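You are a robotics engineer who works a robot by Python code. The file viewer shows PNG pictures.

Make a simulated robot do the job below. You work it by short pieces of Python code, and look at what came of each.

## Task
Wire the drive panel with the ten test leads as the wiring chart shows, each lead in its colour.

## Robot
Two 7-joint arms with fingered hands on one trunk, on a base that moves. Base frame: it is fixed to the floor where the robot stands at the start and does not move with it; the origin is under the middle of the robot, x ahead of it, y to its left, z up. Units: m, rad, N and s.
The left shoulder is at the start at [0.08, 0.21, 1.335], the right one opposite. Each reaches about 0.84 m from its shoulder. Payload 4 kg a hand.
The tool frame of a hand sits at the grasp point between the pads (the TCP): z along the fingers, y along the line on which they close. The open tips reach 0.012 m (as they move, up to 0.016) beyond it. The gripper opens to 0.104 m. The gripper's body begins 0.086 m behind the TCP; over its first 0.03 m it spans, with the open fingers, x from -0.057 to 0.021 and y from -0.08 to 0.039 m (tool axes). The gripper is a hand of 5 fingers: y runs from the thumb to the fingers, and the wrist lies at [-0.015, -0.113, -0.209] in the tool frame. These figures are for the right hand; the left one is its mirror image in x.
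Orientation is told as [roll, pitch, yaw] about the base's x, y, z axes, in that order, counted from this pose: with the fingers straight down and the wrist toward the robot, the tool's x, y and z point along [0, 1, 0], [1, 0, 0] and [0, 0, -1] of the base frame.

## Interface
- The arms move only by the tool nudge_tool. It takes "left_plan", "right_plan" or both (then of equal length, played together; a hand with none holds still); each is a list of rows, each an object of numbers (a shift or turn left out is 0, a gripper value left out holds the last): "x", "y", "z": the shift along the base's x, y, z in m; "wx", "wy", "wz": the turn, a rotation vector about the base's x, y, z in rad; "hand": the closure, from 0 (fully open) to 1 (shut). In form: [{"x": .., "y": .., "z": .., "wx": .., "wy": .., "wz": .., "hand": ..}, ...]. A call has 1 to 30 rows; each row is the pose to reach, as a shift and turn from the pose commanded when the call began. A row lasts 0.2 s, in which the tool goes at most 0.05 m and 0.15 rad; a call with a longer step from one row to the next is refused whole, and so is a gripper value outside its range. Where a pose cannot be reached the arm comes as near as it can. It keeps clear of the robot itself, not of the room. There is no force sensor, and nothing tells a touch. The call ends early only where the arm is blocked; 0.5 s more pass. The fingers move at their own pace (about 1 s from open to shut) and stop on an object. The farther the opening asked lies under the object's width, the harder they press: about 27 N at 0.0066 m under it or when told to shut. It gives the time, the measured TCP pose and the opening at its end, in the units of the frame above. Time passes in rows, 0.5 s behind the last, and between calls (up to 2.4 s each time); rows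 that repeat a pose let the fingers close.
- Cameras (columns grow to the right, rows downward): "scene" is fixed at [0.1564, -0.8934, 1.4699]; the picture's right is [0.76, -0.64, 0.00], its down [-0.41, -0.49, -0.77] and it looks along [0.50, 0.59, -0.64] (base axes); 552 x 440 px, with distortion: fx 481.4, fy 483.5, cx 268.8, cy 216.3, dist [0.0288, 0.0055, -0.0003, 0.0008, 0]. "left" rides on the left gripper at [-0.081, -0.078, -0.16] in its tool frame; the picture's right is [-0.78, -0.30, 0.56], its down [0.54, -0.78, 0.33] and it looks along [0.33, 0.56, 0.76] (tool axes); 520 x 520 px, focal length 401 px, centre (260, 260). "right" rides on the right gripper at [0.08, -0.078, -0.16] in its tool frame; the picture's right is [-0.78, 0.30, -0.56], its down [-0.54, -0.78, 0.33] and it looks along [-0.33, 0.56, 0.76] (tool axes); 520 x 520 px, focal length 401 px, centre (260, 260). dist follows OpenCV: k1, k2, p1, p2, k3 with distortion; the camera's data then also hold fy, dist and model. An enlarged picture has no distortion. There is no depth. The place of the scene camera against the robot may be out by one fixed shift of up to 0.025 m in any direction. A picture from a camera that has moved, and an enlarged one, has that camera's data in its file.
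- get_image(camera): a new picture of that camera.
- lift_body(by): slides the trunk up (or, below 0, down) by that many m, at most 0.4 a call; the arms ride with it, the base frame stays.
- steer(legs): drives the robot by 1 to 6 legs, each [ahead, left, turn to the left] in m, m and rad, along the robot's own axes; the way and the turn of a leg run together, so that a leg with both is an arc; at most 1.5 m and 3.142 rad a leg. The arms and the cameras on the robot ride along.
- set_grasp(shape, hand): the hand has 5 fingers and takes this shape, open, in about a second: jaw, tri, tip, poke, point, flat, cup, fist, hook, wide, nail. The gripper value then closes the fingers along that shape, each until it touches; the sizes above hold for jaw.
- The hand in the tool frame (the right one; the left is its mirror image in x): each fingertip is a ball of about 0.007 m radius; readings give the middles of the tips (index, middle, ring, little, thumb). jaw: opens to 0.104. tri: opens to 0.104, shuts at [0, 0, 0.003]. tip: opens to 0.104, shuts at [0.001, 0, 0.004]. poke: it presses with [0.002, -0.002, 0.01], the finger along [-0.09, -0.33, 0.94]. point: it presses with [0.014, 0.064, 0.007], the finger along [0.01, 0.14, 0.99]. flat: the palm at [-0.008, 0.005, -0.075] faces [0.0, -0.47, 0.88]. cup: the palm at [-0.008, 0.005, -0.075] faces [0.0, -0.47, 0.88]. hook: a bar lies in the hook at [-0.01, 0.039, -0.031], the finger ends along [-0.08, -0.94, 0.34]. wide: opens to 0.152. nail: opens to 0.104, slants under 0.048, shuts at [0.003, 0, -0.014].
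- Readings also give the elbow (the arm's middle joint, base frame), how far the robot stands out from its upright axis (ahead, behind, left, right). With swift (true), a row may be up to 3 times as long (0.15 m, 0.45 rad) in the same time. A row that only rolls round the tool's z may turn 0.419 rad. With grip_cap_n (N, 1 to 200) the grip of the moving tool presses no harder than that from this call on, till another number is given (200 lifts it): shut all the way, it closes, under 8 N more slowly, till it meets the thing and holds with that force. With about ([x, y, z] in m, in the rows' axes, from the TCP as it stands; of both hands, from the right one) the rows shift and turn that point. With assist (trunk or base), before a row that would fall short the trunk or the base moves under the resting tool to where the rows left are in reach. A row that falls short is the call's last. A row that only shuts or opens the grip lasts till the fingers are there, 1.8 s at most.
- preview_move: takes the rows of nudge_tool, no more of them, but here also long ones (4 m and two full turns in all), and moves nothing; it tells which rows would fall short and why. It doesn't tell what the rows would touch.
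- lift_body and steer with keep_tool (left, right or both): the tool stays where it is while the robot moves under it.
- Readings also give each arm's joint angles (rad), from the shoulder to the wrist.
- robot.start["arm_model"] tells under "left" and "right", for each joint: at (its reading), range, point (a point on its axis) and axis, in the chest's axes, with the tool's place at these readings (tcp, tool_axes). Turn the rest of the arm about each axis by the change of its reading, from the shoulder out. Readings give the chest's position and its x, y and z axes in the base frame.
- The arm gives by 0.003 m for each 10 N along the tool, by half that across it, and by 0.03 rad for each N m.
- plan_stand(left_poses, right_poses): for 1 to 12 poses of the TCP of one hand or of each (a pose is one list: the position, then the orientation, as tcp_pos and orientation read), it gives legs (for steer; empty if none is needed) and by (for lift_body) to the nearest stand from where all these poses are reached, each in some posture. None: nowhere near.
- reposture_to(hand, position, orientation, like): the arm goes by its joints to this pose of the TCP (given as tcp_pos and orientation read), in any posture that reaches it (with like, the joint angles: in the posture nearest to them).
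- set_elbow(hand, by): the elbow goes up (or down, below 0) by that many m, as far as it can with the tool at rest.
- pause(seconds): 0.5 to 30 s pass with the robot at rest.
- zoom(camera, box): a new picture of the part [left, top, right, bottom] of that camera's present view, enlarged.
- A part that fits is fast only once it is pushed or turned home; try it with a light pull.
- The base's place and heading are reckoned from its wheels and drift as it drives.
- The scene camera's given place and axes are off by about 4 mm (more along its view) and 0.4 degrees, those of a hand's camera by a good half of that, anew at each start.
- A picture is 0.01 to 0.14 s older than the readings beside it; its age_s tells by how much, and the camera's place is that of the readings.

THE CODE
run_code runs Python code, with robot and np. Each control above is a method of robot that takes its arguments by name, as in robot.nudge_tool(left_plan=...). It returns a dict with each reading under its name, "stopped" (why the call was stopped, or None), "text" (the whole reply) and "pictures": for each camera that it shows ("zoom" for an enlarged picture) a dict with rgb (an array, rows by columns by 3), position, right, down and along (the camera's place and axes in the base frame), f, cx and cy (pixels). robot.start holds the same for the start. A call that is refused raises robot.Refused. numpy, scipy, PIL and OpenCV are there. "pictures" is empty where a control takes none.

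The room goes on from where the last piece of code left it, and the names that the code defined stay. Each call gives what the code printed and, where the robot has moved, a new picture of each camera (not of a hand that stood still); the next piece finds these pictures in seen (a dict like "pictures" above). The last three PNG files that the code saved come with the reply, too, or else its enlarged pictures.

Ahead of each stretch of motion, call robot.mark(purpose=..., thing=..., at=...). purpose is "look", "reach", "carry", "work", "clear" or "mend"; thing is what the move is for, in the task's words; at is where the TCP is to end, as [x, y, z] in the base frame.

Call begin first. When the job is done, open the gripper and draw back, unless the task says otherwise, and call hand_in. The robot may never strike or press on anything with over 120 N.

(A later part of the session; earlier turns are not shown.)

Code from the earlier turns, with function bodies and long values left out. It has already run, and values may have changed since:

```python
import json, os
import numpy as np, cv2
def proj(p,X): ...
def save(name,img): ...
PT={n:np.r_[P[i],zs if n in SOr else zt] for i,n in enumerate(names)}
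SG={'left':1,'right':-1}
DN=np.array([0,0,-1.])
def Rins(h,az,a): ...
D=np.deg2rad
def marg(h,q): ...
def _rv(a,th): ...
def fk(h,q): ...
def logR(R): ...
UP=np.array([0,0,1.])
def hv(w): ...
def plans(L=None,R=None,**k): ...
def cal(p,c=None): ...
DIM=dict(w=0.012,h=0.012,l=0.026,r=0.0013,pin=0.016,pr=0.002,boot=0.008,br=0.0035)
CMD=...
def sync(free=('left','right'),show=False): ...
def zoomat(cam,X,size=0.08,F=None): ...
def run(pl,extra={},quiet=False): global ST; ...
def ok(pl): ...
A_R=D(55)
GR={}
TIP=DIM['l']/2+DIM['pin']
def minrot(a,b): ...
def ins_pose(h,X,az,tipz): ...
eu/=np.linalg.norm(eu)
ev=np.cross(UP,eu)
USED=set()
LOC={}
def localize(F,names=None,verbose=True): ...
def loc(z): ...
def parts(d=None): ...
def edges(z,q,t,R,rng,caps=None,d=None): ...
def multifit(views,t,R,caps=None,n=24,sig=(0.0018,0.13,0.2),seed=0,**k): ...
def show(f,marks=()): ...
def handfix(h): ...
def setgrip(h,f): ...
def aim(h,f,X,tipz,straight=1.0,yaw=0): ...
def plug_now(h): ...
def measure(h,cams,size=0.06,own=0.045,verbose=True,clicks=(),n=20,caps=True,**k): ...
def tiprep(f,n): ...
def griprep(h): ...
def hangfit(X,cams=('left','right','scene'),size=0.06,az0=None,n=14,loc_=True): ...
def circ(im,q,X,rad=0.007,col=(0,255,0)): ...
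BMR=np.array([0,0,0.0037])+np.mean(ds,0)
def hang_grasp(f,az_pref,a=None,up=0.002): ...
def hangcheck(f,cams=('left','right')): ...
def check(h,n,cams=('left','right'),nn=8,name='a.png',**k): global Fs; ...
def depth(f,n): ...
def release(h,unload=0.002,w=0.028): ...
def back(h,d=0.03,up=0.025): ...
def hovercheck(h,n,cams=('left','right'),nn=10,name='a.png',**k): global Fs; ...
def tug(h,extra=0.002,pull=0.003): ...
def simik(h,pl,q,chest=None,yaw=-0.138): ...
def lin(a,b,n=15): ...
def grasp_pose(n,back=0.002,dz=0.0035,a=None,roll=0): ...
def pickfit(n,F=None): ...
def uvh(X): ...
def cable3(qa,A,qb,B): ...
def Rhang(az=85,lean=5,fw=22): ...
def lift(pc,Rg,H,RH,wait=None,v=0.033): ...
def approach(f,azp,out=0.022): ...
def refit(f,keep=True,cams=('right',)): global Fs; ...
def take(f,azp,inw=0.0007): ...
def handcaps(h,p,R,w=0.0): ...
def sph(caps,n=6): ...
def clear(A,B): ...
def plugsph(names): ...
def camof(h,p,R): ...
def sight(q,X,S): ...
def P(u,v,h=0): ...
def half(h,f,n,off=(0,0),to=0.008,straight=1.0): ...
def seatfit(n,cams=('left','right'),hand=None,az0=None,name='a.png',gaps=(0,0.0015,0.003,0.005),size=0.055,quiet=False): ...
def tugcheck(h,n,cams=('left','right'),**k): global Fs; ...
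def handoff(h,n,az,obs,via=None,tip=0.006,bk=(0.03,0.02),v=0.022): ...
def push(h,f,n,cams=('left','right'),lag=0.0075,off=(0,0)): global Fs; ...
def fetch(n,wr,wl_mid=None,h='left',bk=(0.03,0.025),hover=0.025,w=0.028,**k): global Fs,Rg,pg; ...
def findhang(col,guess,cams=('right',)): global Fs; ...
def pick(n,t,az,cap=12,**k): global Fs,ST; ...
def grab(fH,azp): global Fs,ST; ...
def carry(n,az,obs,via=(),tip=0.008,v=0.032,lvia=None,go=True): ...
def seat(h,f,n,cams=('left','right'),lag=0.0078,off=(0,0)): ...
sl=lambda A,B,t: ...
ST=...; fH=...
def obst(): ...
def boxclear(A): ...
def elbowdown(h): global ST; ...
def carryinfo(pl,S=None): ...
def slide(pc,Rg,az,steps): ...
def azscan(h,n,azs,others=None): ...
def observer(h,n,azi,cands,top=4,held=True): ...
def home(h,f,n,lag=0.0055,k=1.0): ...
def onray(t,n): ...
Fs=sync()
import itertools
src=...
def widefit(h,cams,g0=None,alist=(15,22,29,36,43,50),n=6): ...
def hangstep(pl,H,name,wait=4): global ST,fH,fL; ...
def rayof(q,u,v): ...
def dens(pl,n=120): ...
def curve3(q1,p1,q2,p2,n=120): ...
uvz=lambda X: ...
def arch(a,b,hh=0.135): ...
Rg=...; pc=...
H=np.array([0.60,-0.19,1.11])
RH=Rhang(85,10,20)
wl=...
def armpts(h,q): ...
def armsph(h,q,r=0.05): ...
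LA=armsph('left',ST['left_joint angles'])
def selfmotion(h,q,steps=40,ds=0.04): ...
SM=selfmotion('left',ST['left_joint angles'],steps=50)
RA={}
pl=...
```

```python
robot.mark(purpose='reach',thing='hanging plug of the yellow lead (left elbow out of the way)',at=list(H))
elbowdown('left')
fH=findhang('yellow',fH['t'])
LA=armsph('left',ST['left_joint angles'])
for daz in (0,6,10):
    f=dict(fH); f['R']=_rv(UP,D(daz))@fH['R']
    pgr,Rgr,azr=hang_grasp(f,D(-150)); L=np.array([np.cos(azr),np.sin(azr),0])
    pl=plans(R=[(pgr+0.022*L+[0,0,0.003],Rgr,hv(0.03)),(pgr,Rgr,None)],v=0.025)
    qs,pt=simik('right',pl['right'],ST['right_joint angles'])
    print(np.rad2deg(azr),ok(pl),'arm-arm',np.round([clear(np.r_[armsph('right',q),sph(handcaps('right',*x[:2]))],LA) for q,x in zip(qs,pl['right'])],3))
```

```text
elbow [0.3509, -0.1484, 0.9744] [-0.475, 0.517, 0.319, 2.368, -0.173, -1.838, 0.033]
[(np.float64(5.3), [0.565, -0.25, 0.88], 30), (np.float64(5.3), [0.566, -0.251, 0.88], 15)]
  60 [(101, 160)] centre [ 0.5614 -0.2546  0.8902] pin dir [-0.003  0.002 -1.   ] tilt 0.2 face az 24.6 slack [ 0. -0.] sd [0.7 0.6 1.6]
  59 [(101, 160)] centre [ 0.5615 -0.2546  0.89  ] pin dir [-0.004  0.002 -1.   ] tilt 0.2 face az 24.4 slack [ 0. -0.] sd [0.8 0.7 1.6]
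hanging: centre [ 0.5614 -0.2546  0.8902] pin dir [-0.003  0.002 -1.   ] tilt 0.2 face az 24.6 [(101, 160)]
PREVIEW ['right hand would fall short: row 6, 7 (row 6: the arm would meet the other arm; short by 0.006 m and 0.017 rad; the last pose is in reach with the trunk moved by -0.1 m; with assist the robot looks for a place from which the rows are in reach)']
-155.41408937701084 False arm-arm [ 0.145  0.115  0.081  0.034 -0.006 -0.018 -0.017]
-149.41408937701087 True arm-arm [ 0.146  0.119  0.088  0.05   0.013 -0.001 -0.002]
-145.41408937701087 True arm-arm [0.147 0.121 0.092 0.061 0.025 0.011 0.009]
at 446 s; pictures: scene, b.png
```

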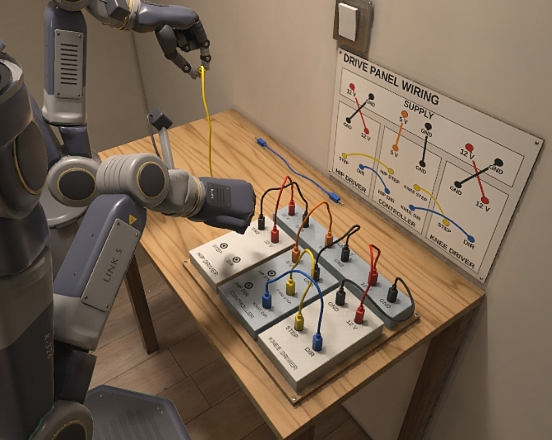

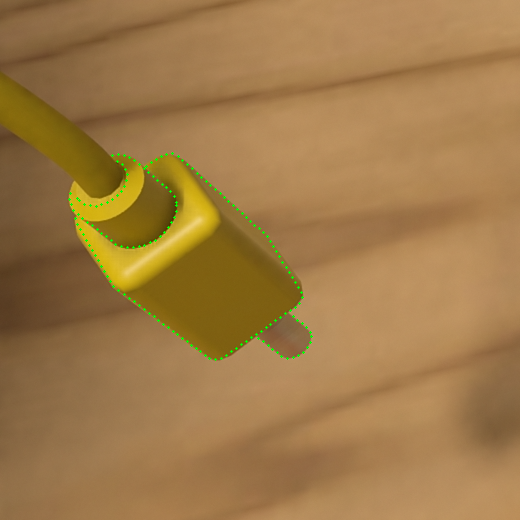

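```python
DAZ=D(10)
def hang_grasp(f,az_pref,a=None,up=0.002):
    R=f['R']; fa=np.arctan2(R[1,2],R[0,2]); az=fa+np.round((az_pref-fa)/(np.pi/2))*np.pi/2+DAZ
    Rt=minrot(DN,R[:,0])@Rins('right',az,A_R if a is None else a)
    p=f['t']-up*R[:,0]-Rt@BMR
    ph,Rh_=handfix('right'); return p+CMD['right'][0]-ph,Rt,az
fR=grab(fH,-150); DAZ=0
print(ST['left_joint angles'])
```

```text
grasp az -145 [ 0.5604 -0.2563  0.8944]
right 6 rows; at [ 0.5418 -0.2676  0.8986] err mm [-0.5  1.2  1.2] rot [-0.003 -0.003  0.004] w 0.0269 q [-1.26  0.13  0.21  1.78 -0.82 -1.54  1.95] elbow [ 0.2  -0.47  0.95]
  132 [(102, 136), (104, 160)] centre [ 0.5608 -0.2552  0.892 ] pin dir [ 0.003  0.007 -1.   ] tilt 0.4 face az 25.8 slack [-0.  -0.   0.2  0.2] sd [0.2 0.2 0.4]
  131 [(102, 136), (104, 160)] centre [ 0.5608 -0.2552  0.892 ] pin dir [ 0.003  0.007 -1.   ] tilt 0.4 face az 25.7 slack [-0.  -0.   0.2  0.2] sd [0.2 0.2 0.4]
plug - ball mid mm: outward 21.4 along pinch 1.1 up -3.1
right 5 rows; at [ 0.5608 -0.255   0.8973] err mm [-0.2  1.9  0.9] rot [-0.     0.003  0.002] w 0.0056 q [-1.23  0.18  0.22  1.72 -0.81 -1.48  1.92] elbow [ 0.2  -0.45  0.94]
[ 0.0009  0.0084  0.005  -0.0003 -0.0127  0.003 ]
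  33 [(61, 103)] centre [ 0.5598 -0.2534  0.8917] pin dir [ 0.001  0.012 -1.   ] tilt 0.7 face az 36.5 slack [ 0. -0.] sd [0.7 0.6 0.9]
  33 [(60, 103)] centre [ 0.5598 -0.2534  0.8917] pin dir [ 0.001  0.013 -1.   ] tilt 0.7 face az 36.5 slack [ 0. -0.] sd [0.7 0.6 0.9]
right in hand: centre mm [-2.6 -3.2  4.5] a 55.2 side -0.3 roll 0.7
[-0.476, 0.517, 0.323, 2.368, -0.173, -1.838, 0.031]
at 451 s; pictures: scene, right, b.png, a.png
```

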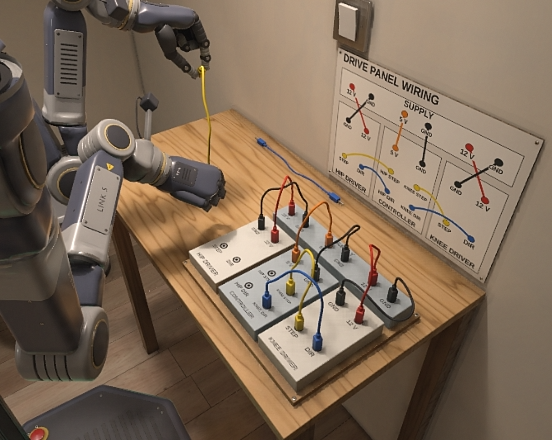

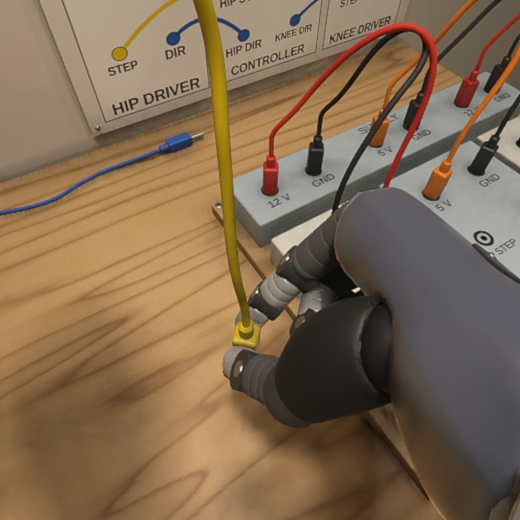

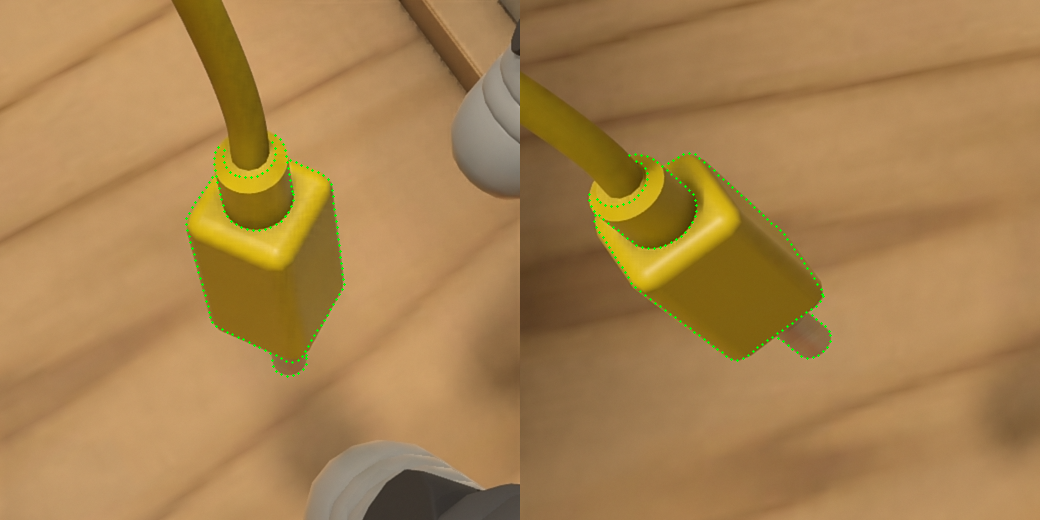

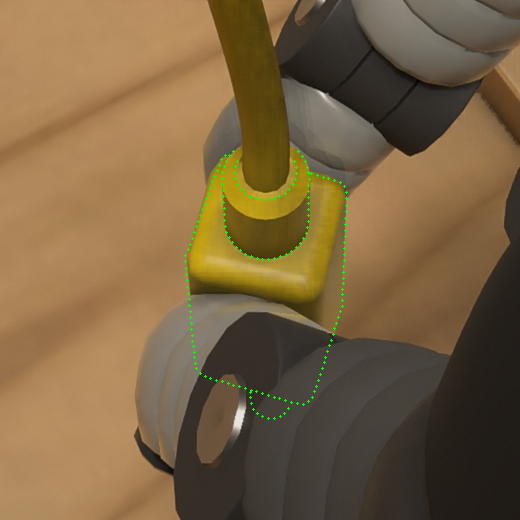

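```python
azscan('right','CHS',[-180,-190,-195,-200,-210])
for azi in (-190,-200):
    print(azi); o=observer('right','CHS',azi,itertools.product([-0.19,-0.17,-0.15],[-0.06,-0.03,0.0,0.02,0.04],[0.02,0.04,0.06],[30,45,58,70,85]),top=8)
```

```text
right CHS az -180 plugs 5 mm, arches -3, panel 6 mm, reach 0.000/0.39
  right CHS az -190 plugs 10 mm, arches 5, panel 6 mm, reach 0.000/0.24
  right CHS az -195 plugs 12 mm, arches 8, panel 6 mm, reach 0.000/0.20
  right CHS az -200 plugs 14 mm, arches 10, panel 6 mm, reach 0.000/0.20
  right CHS az -210 plugs 19 mm, arches 15, panel 6 mm, reach 0.000/0.24
-190
  9.7 (-0.19, -0.06, 0.02, 85) [15.  9.  3.] 55 0.103 0.119 35
  9.6 (-0.17, -0.06, 0.02, 85) [14.  8.  3.] 73 0.084 0.105 37
  9.5 (-0.19, -0.06, 0.02, 70) [14.  8.  2.] 106 0.108 0.112 35
  9.4 (-0.15, -0.06, 0.02, 85) [13.  7.  2.] 92 0.064 0.092 38
  9.4 (-0.19, -0.06, 0.02, 58) [14.  8.  2.] 149 0.106 0.104 35
  9.4 (-0.19, -0.03, 0.02, 85) [13.  8.  2.] 32 0.103 0.099 36
  9.3 (-0.17, -0.06, 0.02, 70) [13.  8.  2.] 121 0.093 0.098 36
  9.3 (-0.19, -0.06, 0.04, 85) [13.  7.  2.] 72 0.093 0.121 37
-200
  9.7 (-0.19, -0.06, 0.02, 70) [15.  9.  3.] 106 0.095 0.112 35
  9.7 (-0.19, -0.06, 0.02, 85) [16. 10.  4.] 55 0.089 0.119 35
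  9.7 (-0.19, -0.06, 0.04, 85) [15.  9.  3.] 72 0.077 0.121 37
  9.7 (-0.19, -0.03, 0.02, 85) [15.  9.  3.] 32 0.084 0.099 36
  9.7 (-0.17, -0.06, 0.02, 70) [15.  9.  3.] 121 0.081 0.098 36
  9.7 (-0.17, -0.06, 0.02, 85) [15.  9.  4.] 73 0.07 0.105 37
  9.7 (-0.17, -0.06, 0.04, 85) [10.  7.  3.] 90 0.064 0.106 39
  9.7 (-0.15, -0.06, 0.02, 70) [14.  8.  3.] 137 0.061 0.083 38
at 451 s; pictures: none, as the robot has not moved
```

```python
def carrypl(n,az,obs,via=(),tip=0.008,v=0.032,lvia=None):
    du,dv,dz,azo=obs; pR,RR1=ins_pose('right',PT[n],D(az),tip); pL,RL1=ins_pose('left',PT[n]+du*eu+dv*ev,D(azo),dz)
    pr0,Rr0=CMD['right']; pl0,Rl0=CMD['left']
    wr=[(ins_pose('right',P(u,v_),D(az),z)[0],sl(Rr0,RR1,k),1.0) for u,v_,z,k in via]+[(pR+[-0.012,0.004,0.012],RR1,1.0,0.02),(pR,RR1,1.0,0.01)]
    wl=[(pl0+(pL-pl0)*np.array(s),sl(Rl0,RL1,k),1.0) for s,k in (lvia or [([0.5,0.35,0.5],0.55)])]+[(pL+[0.0,0.01,0.02],RL1,1.0),(pL,RL1,1.0,0.012)]
    return plans(L=wl,R=wr,v=v),pR
def armarm(pl):
    Q={h:(simik(h,pl[h],ST[h+'_joint angles'])[0] if h in pl else None) for h in ('left','right')}; n=len(list(pl.values())[0]); o=[]
    for i in range(n):
        S={h:np.r_[armsph(h,Q[h][i] if h in pl else ST[h+'_joint angles']),sph(handcaps(h,*(pl[h][i] if h in pl else CMD[h])[:2]))] for h in Q}; o.append(clear(S['left'],S['right']))
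    print('arm-arm mm',np.round(np.array(o)*1000).astype(int).tolist())
    for h in pl: print(' ',h,'end q',np.round(Q[h][-1],2),'min margin %.2f'%min(marg(h,q) for q in Q[h]))
VIA=[(-0.16,-0.08,0.03,0.15),(-0.075,-0.078,0.028,0.65)]
for obs in ((-0.165,-0.03,0.03,70),(-0.17,-0.02,0.03,58),(-0.17,-0.04,0.03,58)):
    observer('right','CHS',-197,[obs]); pl,pR=carrypl('CHS',-197,obs,VIA); carryinfo(pl); armarm(pl); print(ok(pl))
```

```text
8.9 (-0.165, -0.03, 0.03, 70) [11.  6.  0.] 106 0.08 0.074 39
boots 0.169..0.208; hands 0.050; leads L 0.074 R 0.008; box L 0.038 R 0.008; wall 0.250
arm-arm mm [21, 44, 72, 81, 88, 99, 110, 103, 95, 89, 86, 84, 82]
  left end q [-0.53 -0.14  0.56  1.85  1.02 -1.23  0.03] min margin 0.18
  right end q [-1.08  0.17  0.39  1.69 -0.97 -1.89  2.33] min margin 0.07
True
  8.8 (-0.17, -0.02, 0.03, 58) [11.  6.  0.] 130 0.088 0.066 38
boots 0.173..0.208; hands 0.050; leads L 0.066 R 0.008; box L 0.042 R 0.008; wall 0.244
arm-arm mm [21, 42, 71, 87, 95, 107, 118, 114, 105, 98, 95, 92, 91]
  left end q [-0.48  0.09  0.65  1.68  0.99 -1.55 -0.16] min margin 0.18
  right end q [-1.08  0.17  0.39  1.69 -0.97 -1.89  2.33] min margin 0.07
True
  9.0 (-0.17, -0.04, 0.03, 58) [12.  6.  1.] 149 0.082 0.078 38
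boots 0.175..0.208; hands 0.050; leads L 0.078 R 0.008; box L 0.042 R 0.008; wall 0.250
arm-arm mm [21, 43, 71, 83, 92, 103, 115, 104, 96, 90, 88, 86, 85]
  left end q [-0.5   0.01  0.63  1.75  1.03 -1.51 -0.14] min margin 0.18
  right end q [-1.08  0.17  0.39  1.69 -0.97 -1.89  2.33] min margin 0.07
True
at 451 s; pictures: scene
```

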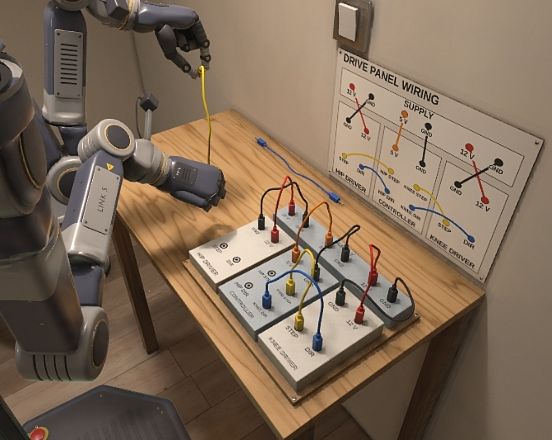

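```python
obs=(-0.158,-0.028,0.028,64); observer('right','CHS',-196,[obs])
pl,pR=carrypl('CHS',-196,obs,VIA,v=0.03); carryinfo(pl)
if ok(pl):
    robot.mark(purpose='carry',thing='yellow test lead to socket HIP STEP',at=list(pR)); run(pl)
    fR=hovercheck('right','CHS',nn=16)
```

```text
8.7 (-0.158, -0.028, 0.028, 64) [11.  5. -0.] 126 0.079 0.064 39
boots 0.162..0.208; hands 0.050; leads L 0.064 R 0.008; box L 0.033 R 0.008; wall 0.248
left 13 rows; at [ 0.5287 -0.291   0.9028] err mm [-0.9  0.9 -0.5] rot [ 0.     0.005 -0.002] w 0.0076 q [-0.49 -0.04  0.55  1.78  1.02 -1.35 -0.05] elbow [ 0.22 -0.06  0.95]
right 13 rows; at [ 0.54   -0.457   0.8825] err mm [ 0.4  1.8 -1.3] rot [-0.001  0.003 -0.001] w 0.0051 q [-1.12  0.16  0.43  1.7  -0.97 -1.88  2.32] elbow [ 0.2  -0.46  0.95]
sockets seen {'left': 4, 'right': 0} tips [ 0.0009  0.0084  0.005   0.0009 -0.0133  0.0032]
  73 [(52, 67), (64, 104)] centre [ 0.5414 -0.4553  0.879 ] pin dir [ 0.018  0.02  -1.   ] tilt 1.5 face az -16.6 slack [ 0.2  0.1 -0.2  0. ] sd [0.2 0.6 0.5]
  72 [(52, 65), (64, 105)] centre [ 0.5414 -0.4553  0.8791] pin dir [ 0.018  0.023 -1.   ] tilt 1.7 face az -16.5 slack [ 0.2  0.1 -0.2  0. ] sd [0.2 0.6 0.5]
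tip - CHS mm [1.1 1.1 8.4] tilt 1.5
right in hand: centre mm [-1.7 -3.6  4. ] a 56.0 side -1.8 roll 0.6
at 454 s; pictures: scene, right, left, a.png
```

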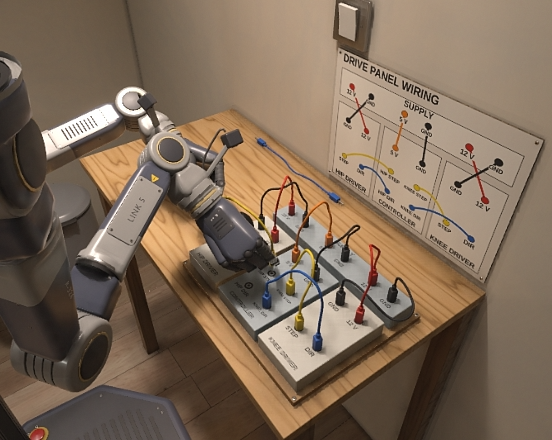

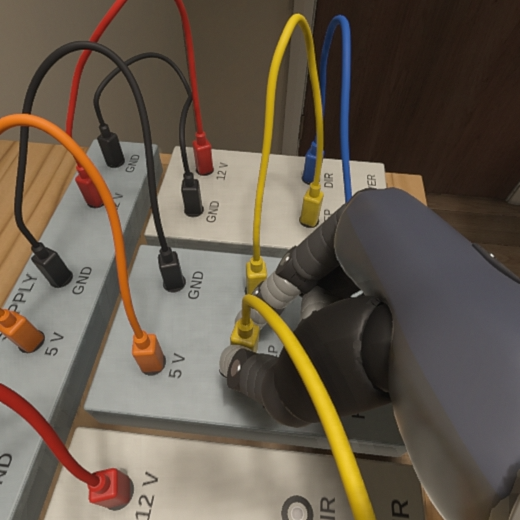

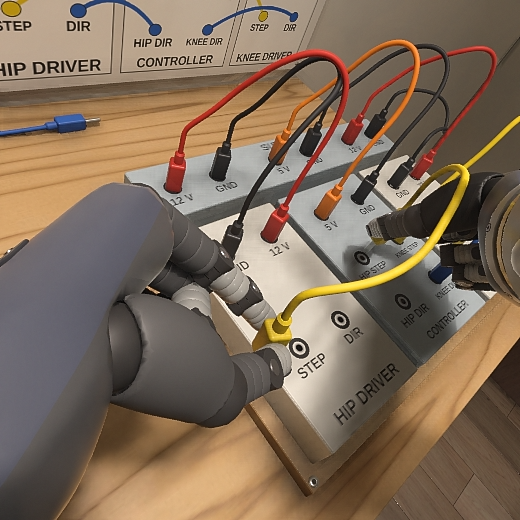

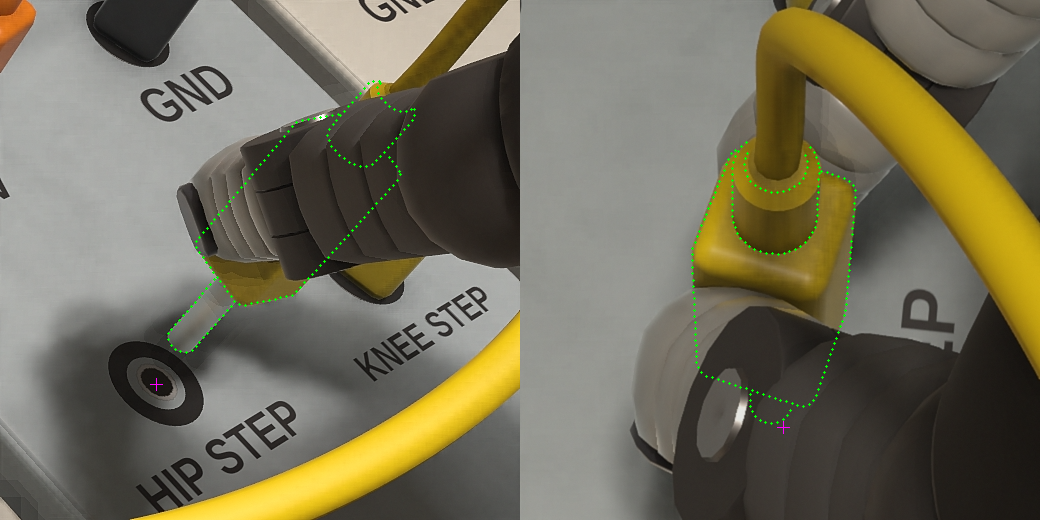

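```python
localize(Fs['scene'])
f3=measure('right',('left','right','scene'),n=12); tiprep(f3,'CHS'); save('a.png',show(f3,[PT['CHS']]))
```

```text
scene 1 sockets; corr [ 0.1  0.1  0.1  0.   0.  -0. ] rms mm 0.00
  62 [(51, 66), (63, 103), (17, 104)] centre [ 0.5414 -0.4551  0.8792] pin dir [ 0.02  0.02 -1.  ] tilt 1.6 face az -16.5 slack [ 0.1  0.2 -0.2 -0.1 -0.2 -0.2] sd [0.2 0.4 0.3]
  48 [(39, 62), (55, 101), (21, 104)] centre [ 0.5415 -0.4559  0.8786] pin dir [ 0.024 -0.02  -1.   ] tilt 1.8 face az -18.1 slack [ 0.1  0.2 -0.2 -0.1 -0.1 -0.3] sd [0.2 0.4 0.4]
tip - CHS mm [1.1 1.3 8.6] tilt 1.6
at 454 s; pictures: a.png
```

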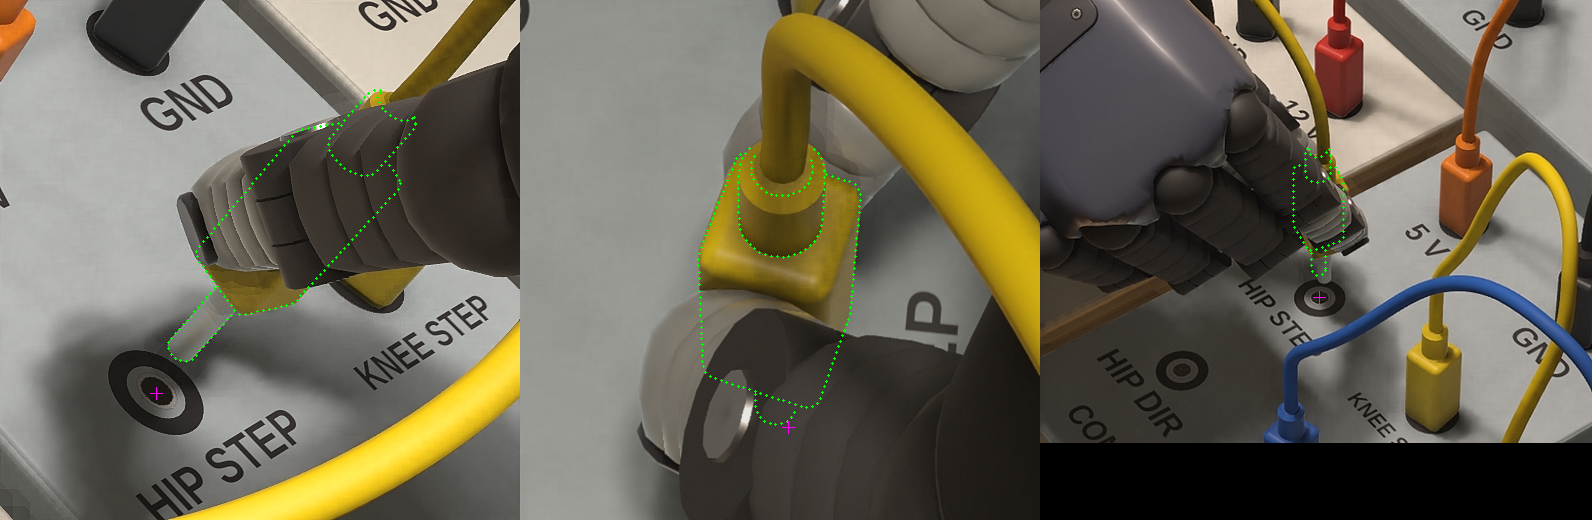

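```python
X=PT['CHS']+[0,0,0.006]
zs=loc(zoomat('scene',X,0.03,Fs['scene'])); zl=loc(zoomat('left',X,0.03,Fs['left']))
def crop(z,X,r=60,k=4):
    u,v=proj(z['q'],X); u0,v0=int(u-r),int(v-r); im=cv2.resize(z['rgb'][v0:v0+2*r,u0:u0+2*r],None,fx=k,fy=k,interpolation=cv2.INTER_CUBIC); return im,(u0,v0,k)
a,ca=crop(zs,X); b,cb=crop(zl,X,r=120,k=2)
save('a.png',np.concatenate([a,b],1)); print(ca,cb,(proj(zs['q'],PT['CHS'])-ca[:2])*4,(proj(zl['q'],PT['CHS'])-cb[:2])*2, zs['q']['f']/np.linalg.norm(X-zs['q']['position'])/1000*4)
```

```text
(219, 164, 4) (140, 138, 2) [243.0594 297.4107] [198.5094 293.6147] 13.723794719812858
at 454 s; pictures: a.png
```

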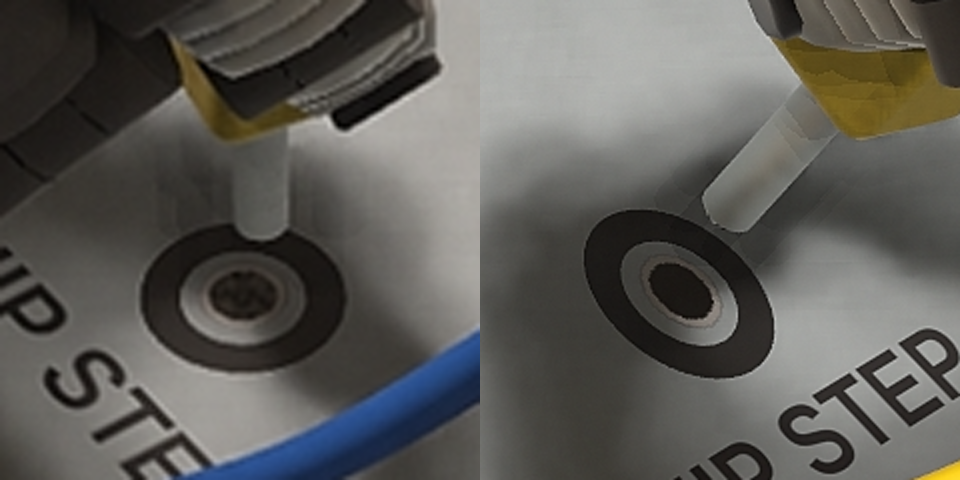

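```python
def tri(qs,uvs):
    A=np.zeros((3,3)); b=np.zeros(3)
    for q,uv in zip(qs,uvs):
        d=rayof(q,*uv); M=np.eye(3)-np.outer(d,d); A+=M; b+=M@q['position']
    X=np.linalg.solve(A,b); return X,[np.linalg.norm(np.cross(X-q['position'],rayof(q,*uv)))*1000 for q,uv in zip(qs,uvs)]
S0,r0=tri([zs['q'],zl['q']],[np.array([243,297])/4+ca[:2],np.array([201,291])/2+cb[:2]])
T0,r1=tri([zs['q'],zl['q']],[np.array([262,214])/4+ca[:2],np.array([249,207])/2+cb[:2]])
print((S0-PT['CHS'])*1000,r0,(T0-S0)*1000,r1)
print('fit, 2 mm above the tip',(fR['t']+(TIP-0.002)*fR['R'][:,0]-PT['CHS'])*1000)
```

```text
[-0.0433 -0.1095  0.2065] [np.float64(0.05067183660930435), np.float64(0.05067183660912942)] [ 1.348  -0.4225  8.0377] [np.float64(0.07059923788517909), np.float64(0.07059923788526079)]
fit, 2 mm above the tip [ 1.0514  1.0738 10.3498]
at 454 s; pictures: none, as the robot has not moved
```

```python
Dl=np.array([0.4,-1.5,-1.3])*1e-3; dr=fR['t']-cal(Fs['right'])['position']; dr/=np.linalg.norm(dr)
LDEF={'right':np.r_[Dl-dr*(dr@Dl),0,0,0]}; print(LDEF)
src=src.replace("LOC[c]=(cen,np.zeros(6),0); ","LOC[c]=(cen,LDEF.get(c,np.zeros(6)),0); ").replace("inview(q,PT[n],14)","inview(q,PT[n],14)")
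exec(src)
fR=hovercheck('right','CHS',nn=16)
```

```text
{'right': array([ 0.0004, -0.0008,  0.0004,  0.    ,  0.    ,  0.    ])}
sockets seen {'left': 4, 'right': 0} tips [ 0.0009  0.0084  0.005   0.0009 -0.0133  0.0032]
  64 [(49, 67), (59, 106)] centre [ 0.5417 -0.4566  0.878 ] pin dir [ 0.017  0.024 -1.   ] tilt 1.7 face az -17.1 slack [ 0.2  0.2 -0.3  0. ] sd [0.2 0.7 0.5]
  63 [(49, 67), (58, 106)] centre [ 0.5417 -0.4567  0.878 ] pin dir [ 0.017  0.023 -1.   ] tilt 1.6 face az -17.1 slack [ 0.2  0.2 -0.3 -0. ] sd [0.2 0.7 0.5]
tip - CHS mm [ 1.4 -0.1  7.4] tilt 1.7
right in hand: centre mm [-2.4 -3.1  5.1] a 55.9 side -2.0 roll 1.0
at 454 s; pictures: a.png
```

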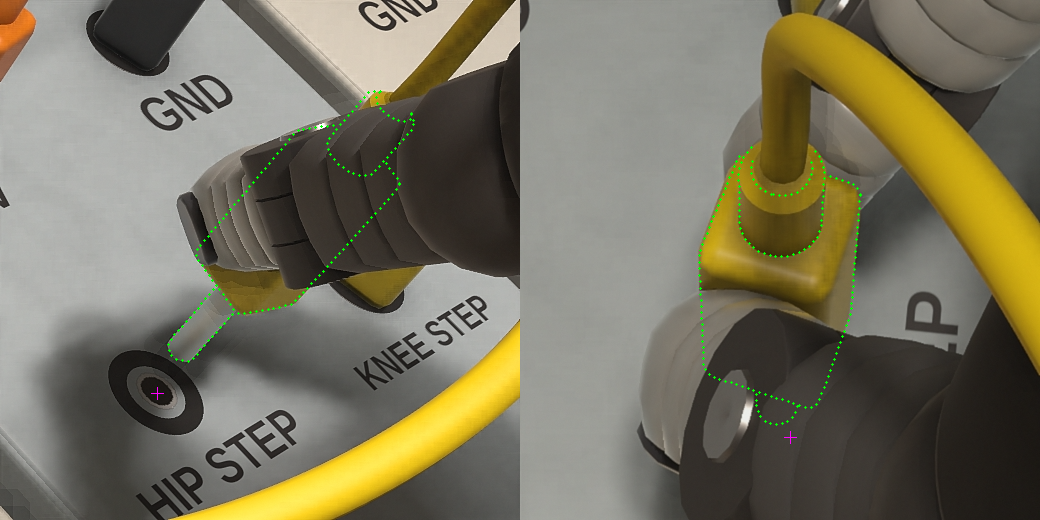

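```python
half('right',fR,'CHS'); f=check('right','CHS',nn=10)
zs=loc(zoomat('scene',PT['CHS']+[0,0,0.006],0.03,Fs['scene'])); save('b.png',crop(zs,PT['CHS']+[0,0,0.006])[0])
```

```text
right 5 rows; at [ 0.5383 -0.4565  0.8692] err mm [-0.5  1.3  0.9] rot [-0.002 -0.008  0.001] w 0.0052 q [-1.13  0.15  0.42  1.65 -0.97 -1.87  2.36] elbow [ 0.2  -0.46  0.95]
hand - cmd mm [ 0.8 -0.2  0.6] tips [ 0.0009  0.0084  0.005   0.0018 -0.0135  0.0028]
  23 [(13, 59), (51, 104)] centre [ 0.542  -0.4568  0.8612] pin dir [ 0.002  0.016 -1.   ] tilt 0.9 face az -19.6 slack [ 0.   0.1 -0.1 -0. ] sd [0.2 1.1 0.7]
  20 [(18, 51), (42, 104)] centre [ 0.5418 -0.4582  0.8605] pin dir [-0.021 -0.06  -0.998] tilt 3.6 face az -20.8 slack [ 0.   0.1 -0.1 -0. ] sd [0.3 1.1 0.7]
tip - CHS mm [ 1.2 -0.5 -9.5] tilt 0.9
right in hand: centre mm [-2.8 -2.   7.3] a 55.2 side -2.8 roll 3.6
at 455 s; pictures: scene, right, a.png, b.png
```

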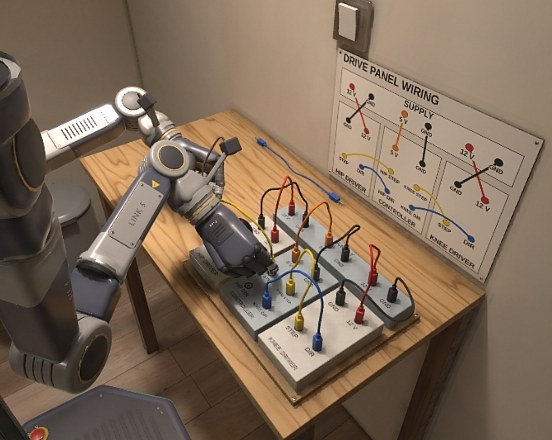

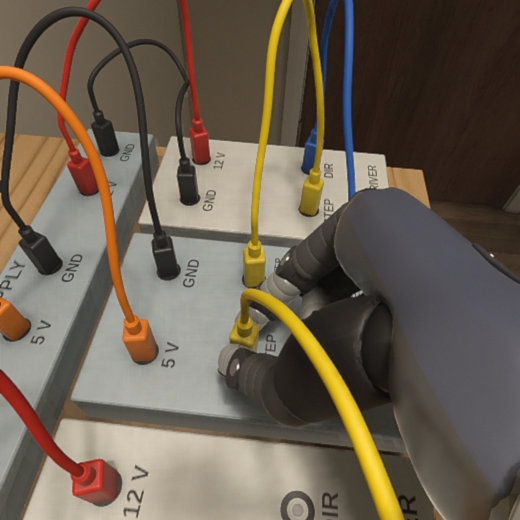

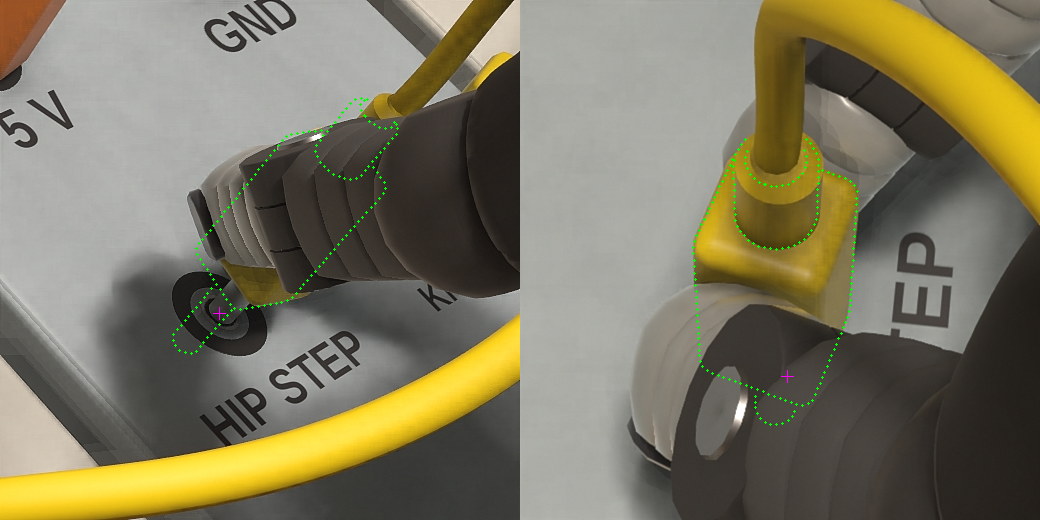

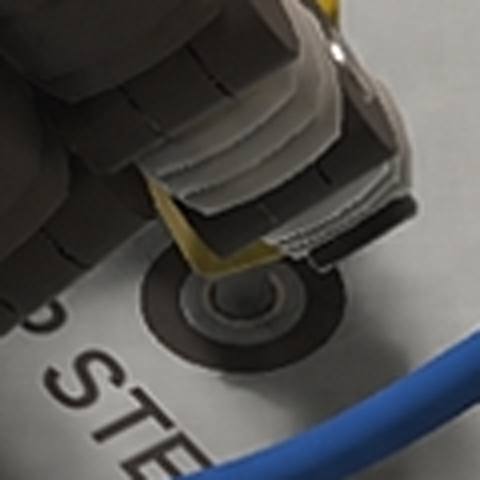

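```python
GR['right']=(np.array([-0.0024,-0.0031,0.0051]),GR['right'][1])
print(plug_now('right')[0]-PT['CHS'],TIP,DIM)
f=seatfit('CHS',('left','right'),'right',gaps=(0.008,0.0095,0.011))
```

```text
[0.0002 0.0012 0.0209] 0.028749999999999998 {'w': 0.0113, 'h': 0.0113, 'l': 0.0251, 'r': 0.0012, 'pin': 0.0162, 'pr': 0.002, 'boot': 0.009, 'br': 0.0035}
CHS gap mm [(np.float64(9.6), 14), (np.float64(9.5), 14), (np.float64(10.5), -4)] [(22, 46), (34, 107)] slack [ 0.1  0.1 -0.5  0. ]
at 455 s; pictures: a.png
```

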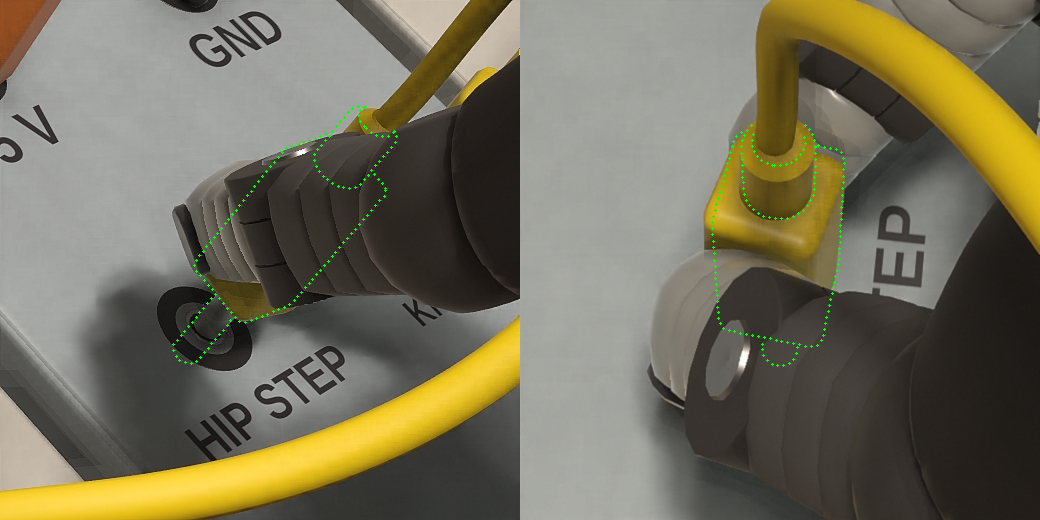

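```python
f['t']=PT['CHS']+[0,0,DIM['l']/2+0.0092]
home('right',f,'CHS',lag=0.0078,k=0); Fs=sync(free=['left'])
for c in ('left','right'): localize(Fs[c],verbose=False)
print('hand - cmd mm',np.round((handfix('right')[0]-CMD['right'][0])*1000,1),'tips',np.array(ST['right_fingertips'])[[0,4]].ravel(),LOC['right'])
f=seatfit('CHS',('left','right'),'right')
zs=loc(zoomat('scene',PT['CHS']+[0,0,0.006],0.03,Fs['scene'])); zl=loc(zoomat('left',PT['CHS']+[0,0,0.006],0.03,Fs['left']))
save('b.png',np.concatenate([crop(zs,PT['CHS']+[0,0,0.006])[0],crop(zl,PT['CHS']+[0,0,0.006],120,2)[0]],1))
```

```text
side mm [ 0.  0. -0.] down mm 16.4 raise 0
right 6 rows; at [ 0.5392 -0.4571  0.8594] err mm [0.4 0.7 7.6] rot [-0.004 -0.017  0.003] w 0.0055 q [-1.13  0.14  0.42  1.62 -0.96 -1.84  2.4 ] elbow [ 0.2  -0.46  0.94]
hand - cmd mm [1.  0.5 7.1] tips [ 0.0022  0.0098  0.0047  0.0034 -0.0127  0.0033] (array([ 0.5395, -0.4565,  0.8586]), array([ 0.0004, -0.0008,  0.0004,  0.    ,  0.    ,  0.    ]), 0)
CHS gap mm [(np.float64(0.2), -12), (np.float64(0.4), -13), (np.float64(0.2), -14)] [(13, 50), (14, 105)] slack [-0.   0.  -0.1 -0. ]
at 457 s; pictures: scene, right, a.png, b.png
```

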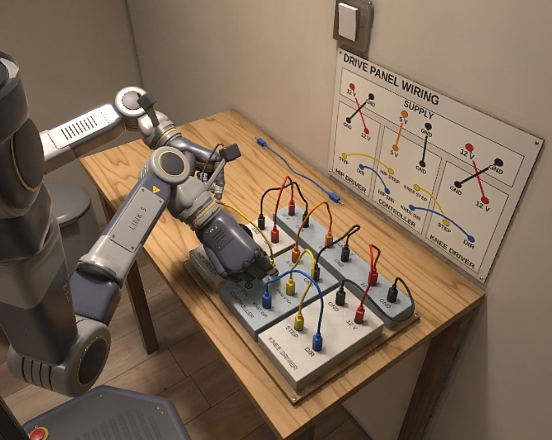

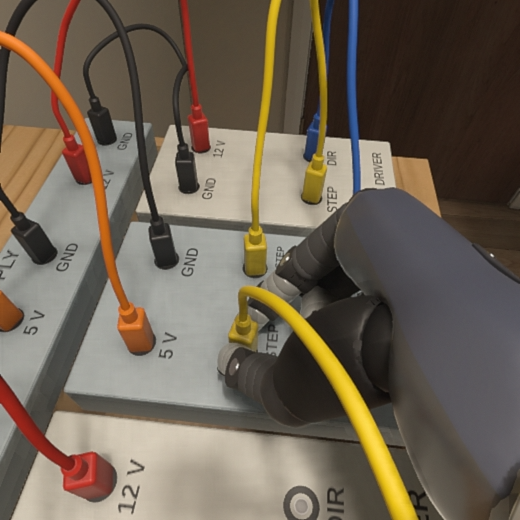

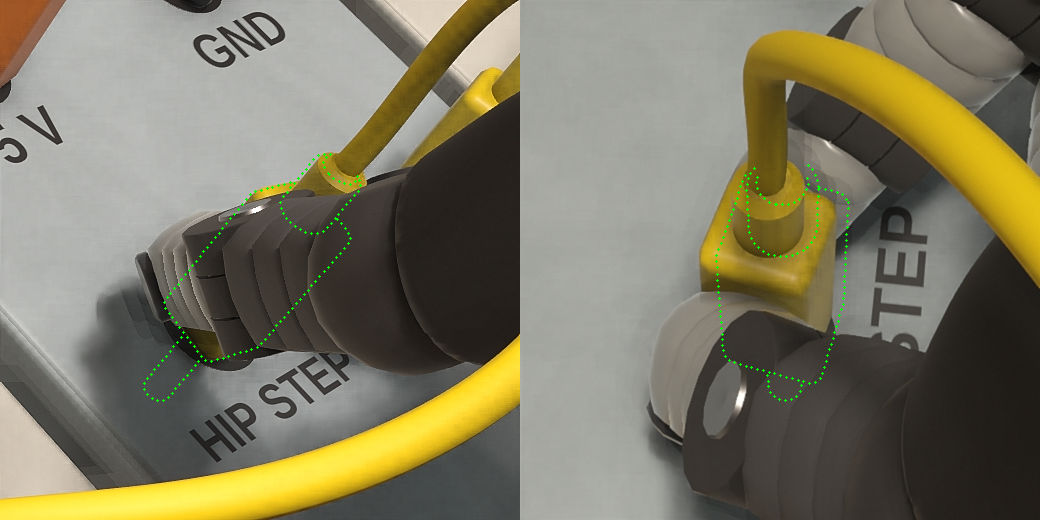

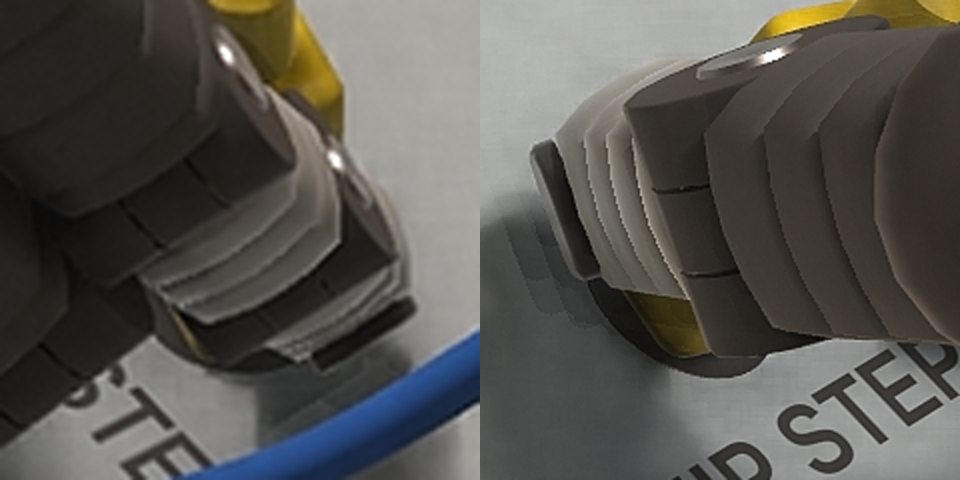

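```python
f=tugcheck('right','CHS',('left',),extra=0.002)
zs=loc(zoomat('scene',PT['CHS']+[0,0,0.006],0.03,Fs['scene'])); zl=loc(zoomat('left',PT['CHS']+[0,0,0.006],0.03,Fs['left']))
save('b.png',np.concatenate([crop(zs,PT['CHS']+[0,0,0.006])[0],crop(zl,PT['CHS']+[0,0,0.006],120,2)[0]],1))
```

```text
right 4 rows; at [ 0.5401 -0.4569  0.8605] err mm [ 0.5  0.5 -1.4] rot [-0.002 -0.001  0.002] w 0.0024 q [-1.12  0.14  0.42  1.63 -0.96 -1.85  2.38] elbow [ 0.2  -0.46  0.95]
hand - cmd mm [ 1.3  0.  -2. ] tips [ 0.0013  0.0087  0.0046 -0.0008 -0.0127  0.0029]
CHS gap mm [(np.float64(4.6), -3), (np.float64(4.0), -3), (np.float64(3.0), -3)] [(3, 24)] slack [0. 0.]
at 458 s; pictures: scene, right, a.png, b.png
```

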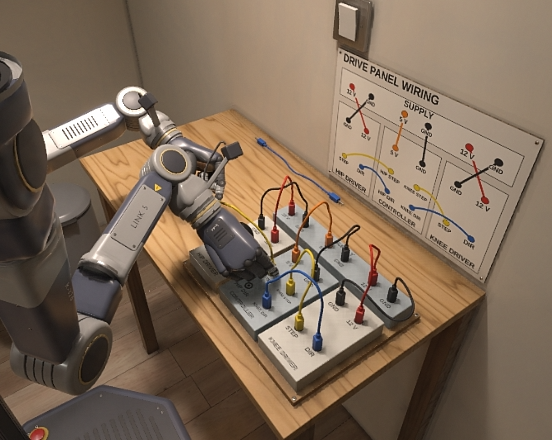

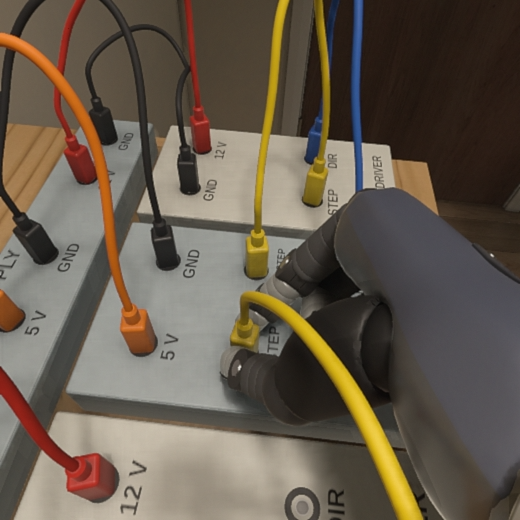

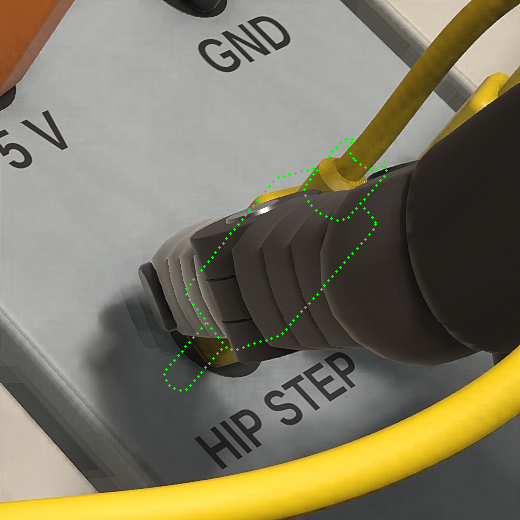

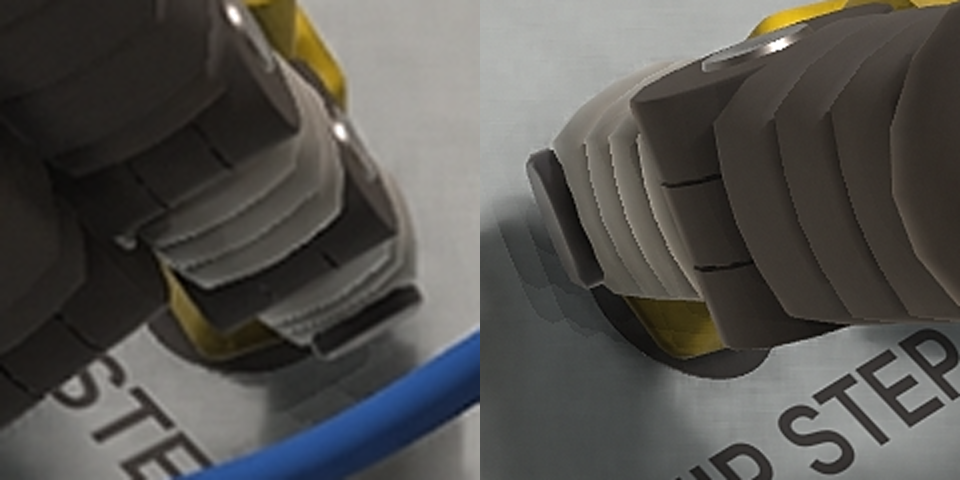

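```python
USED.add('CHS'); LDEF={}
G=GR['left'][1]; a=np.rad2deg(np.arctan2(G[2,0],SG['left']*G[0,0]))
localize(Fs['left'],verbose=False)
fL=widefit('left',('left',),alist=(a,a+4,a+8),n=5);setgrip('left',fL);griprep('left');save('a.png',show(fL)); os.remove('b.png')
azscan('left','HS',[70,80,90,100],USED)
o=observer('left','HS',85,itertools.product([0.08,0.1,0.12,0.14],[-0.10,-0.08,-0.06,-0.04],[0.02,0.04,0.06],[-105,-120,-135,-150]),top=12,held=False)
```

```text
a 35.81227132492244
  48 [(77, 114)] centre [ 0.5257 -0.2953  0.8991] pin dir [-0.033 -0.015 -0.999] tilt 2.1 face az 60.7 slack [0. 0.] sd [0.4 0.7 1.1]
  47 [(76, 114)] centre [ 0.5257 -0.2953  0.899 ] pin dir [-0.033 -0.015 -0.999] tilt 2.1 face az 60.8 slack [0. 0.] sd [0.4 0.7 1.1]
a 39.81227132492244
  48 [(77, 115)] centre [ 0.5257 -0.2953  0.8991] pin dir [-0.034 -0.014 -0.999] tilt 2.1 face az 60.6 slack [-0.  0.] sd [0.4 0.7 1.1]
  48 [(76, 114)] centre [ 0.5257 -0.2953  0.8991] pin dir [-0.033 -0.015 -0.999] tilt 2.1 face az 60.8 slack [-0.  0.] sd [0.4 0.7 1.1]
a 43.81227132492244
  47 [(76, 114)] centre [ 0.5257 -0.2953  0.8991] pin dir [-0.033 -0.016 -0.999] tilt 2.1 face az 60.9 slack [-0.  0.] sd [0.4 0.7 1.1]
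  47 [(76, 115)] centre [ 0.5257 -0.2953  0.8991] pin dir [-0.033 -0.016 -0.999] tilt 2.1 face az 60.9 slack [-0.  0.] sd [0.4 0.7 1.1]
left in hand: centre mm [-0.1 -2.4  6.1] a 37.4 side 0.6 roll 3.3
  left HS az 70 plugs 31 mm, arches 30, panel -0 mm, reach 0.000/0.84
  left HS az 80 plugs 36 mm, arches 38, panel -0 mm, reach 0.000/0.77
  left HS az 90 plugs 41 mm, arches 45, panel -0 mm, reach 0.000/0.71
  left HS az 100 plugs 46 mm, arches 51, panel -0 mm, reach 0.000/0.69
  9.7 (0.14, -0.08, 0.02, -105) [12.  7.  3.] 46 0.139 0.019 46
  9.7 (0.14, -0.1, 0.02, -105) [12.  7.  3.] 59 0.148 0.039 44
  9.6 (0.14, -0.08, 0.04, -105) [11.  6.  3.] 59 0.142 0.02 48
  9.5 (0.14, -0.1, 0.04, -105) [11.  7.  2.] 71 0.151 0.04 46
  9.5 (0.14, -0.08, 0.06, -105) [10.  6.  2.] 70 0.147 0.022 50
  9.5 (0.12, -0.08, 0.02, -105) [11.  6.  2.] 77 0.121 0.021 48
  9.4 (0.14, -0.1, 0.06, -105) [10.  6.  2.] 81 0.156 0.041 49
  9.4 (0.12, -0.1, 0.02, -105) [11.  6.  2.] 89 0.131 0.04 45
  9.3 (0.12, -0.08, 0.04, -105) [9. 5. 2.] 88 0.124 0.021 50
  9.3 (0.12, -0.1, 0.04, -105) [10.  6.  2.] 99 0.134 0.041 48
  9.2 (0.12, -0.08, 0.06, -105) [9. 5. 1.] 98 0.13 0.024 52
  9.2 (0.12, -0.1, 0.06, -105) [9. 5. 1.] 107 0.14 0.043 50
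at 458 s; pictures: a.png
```

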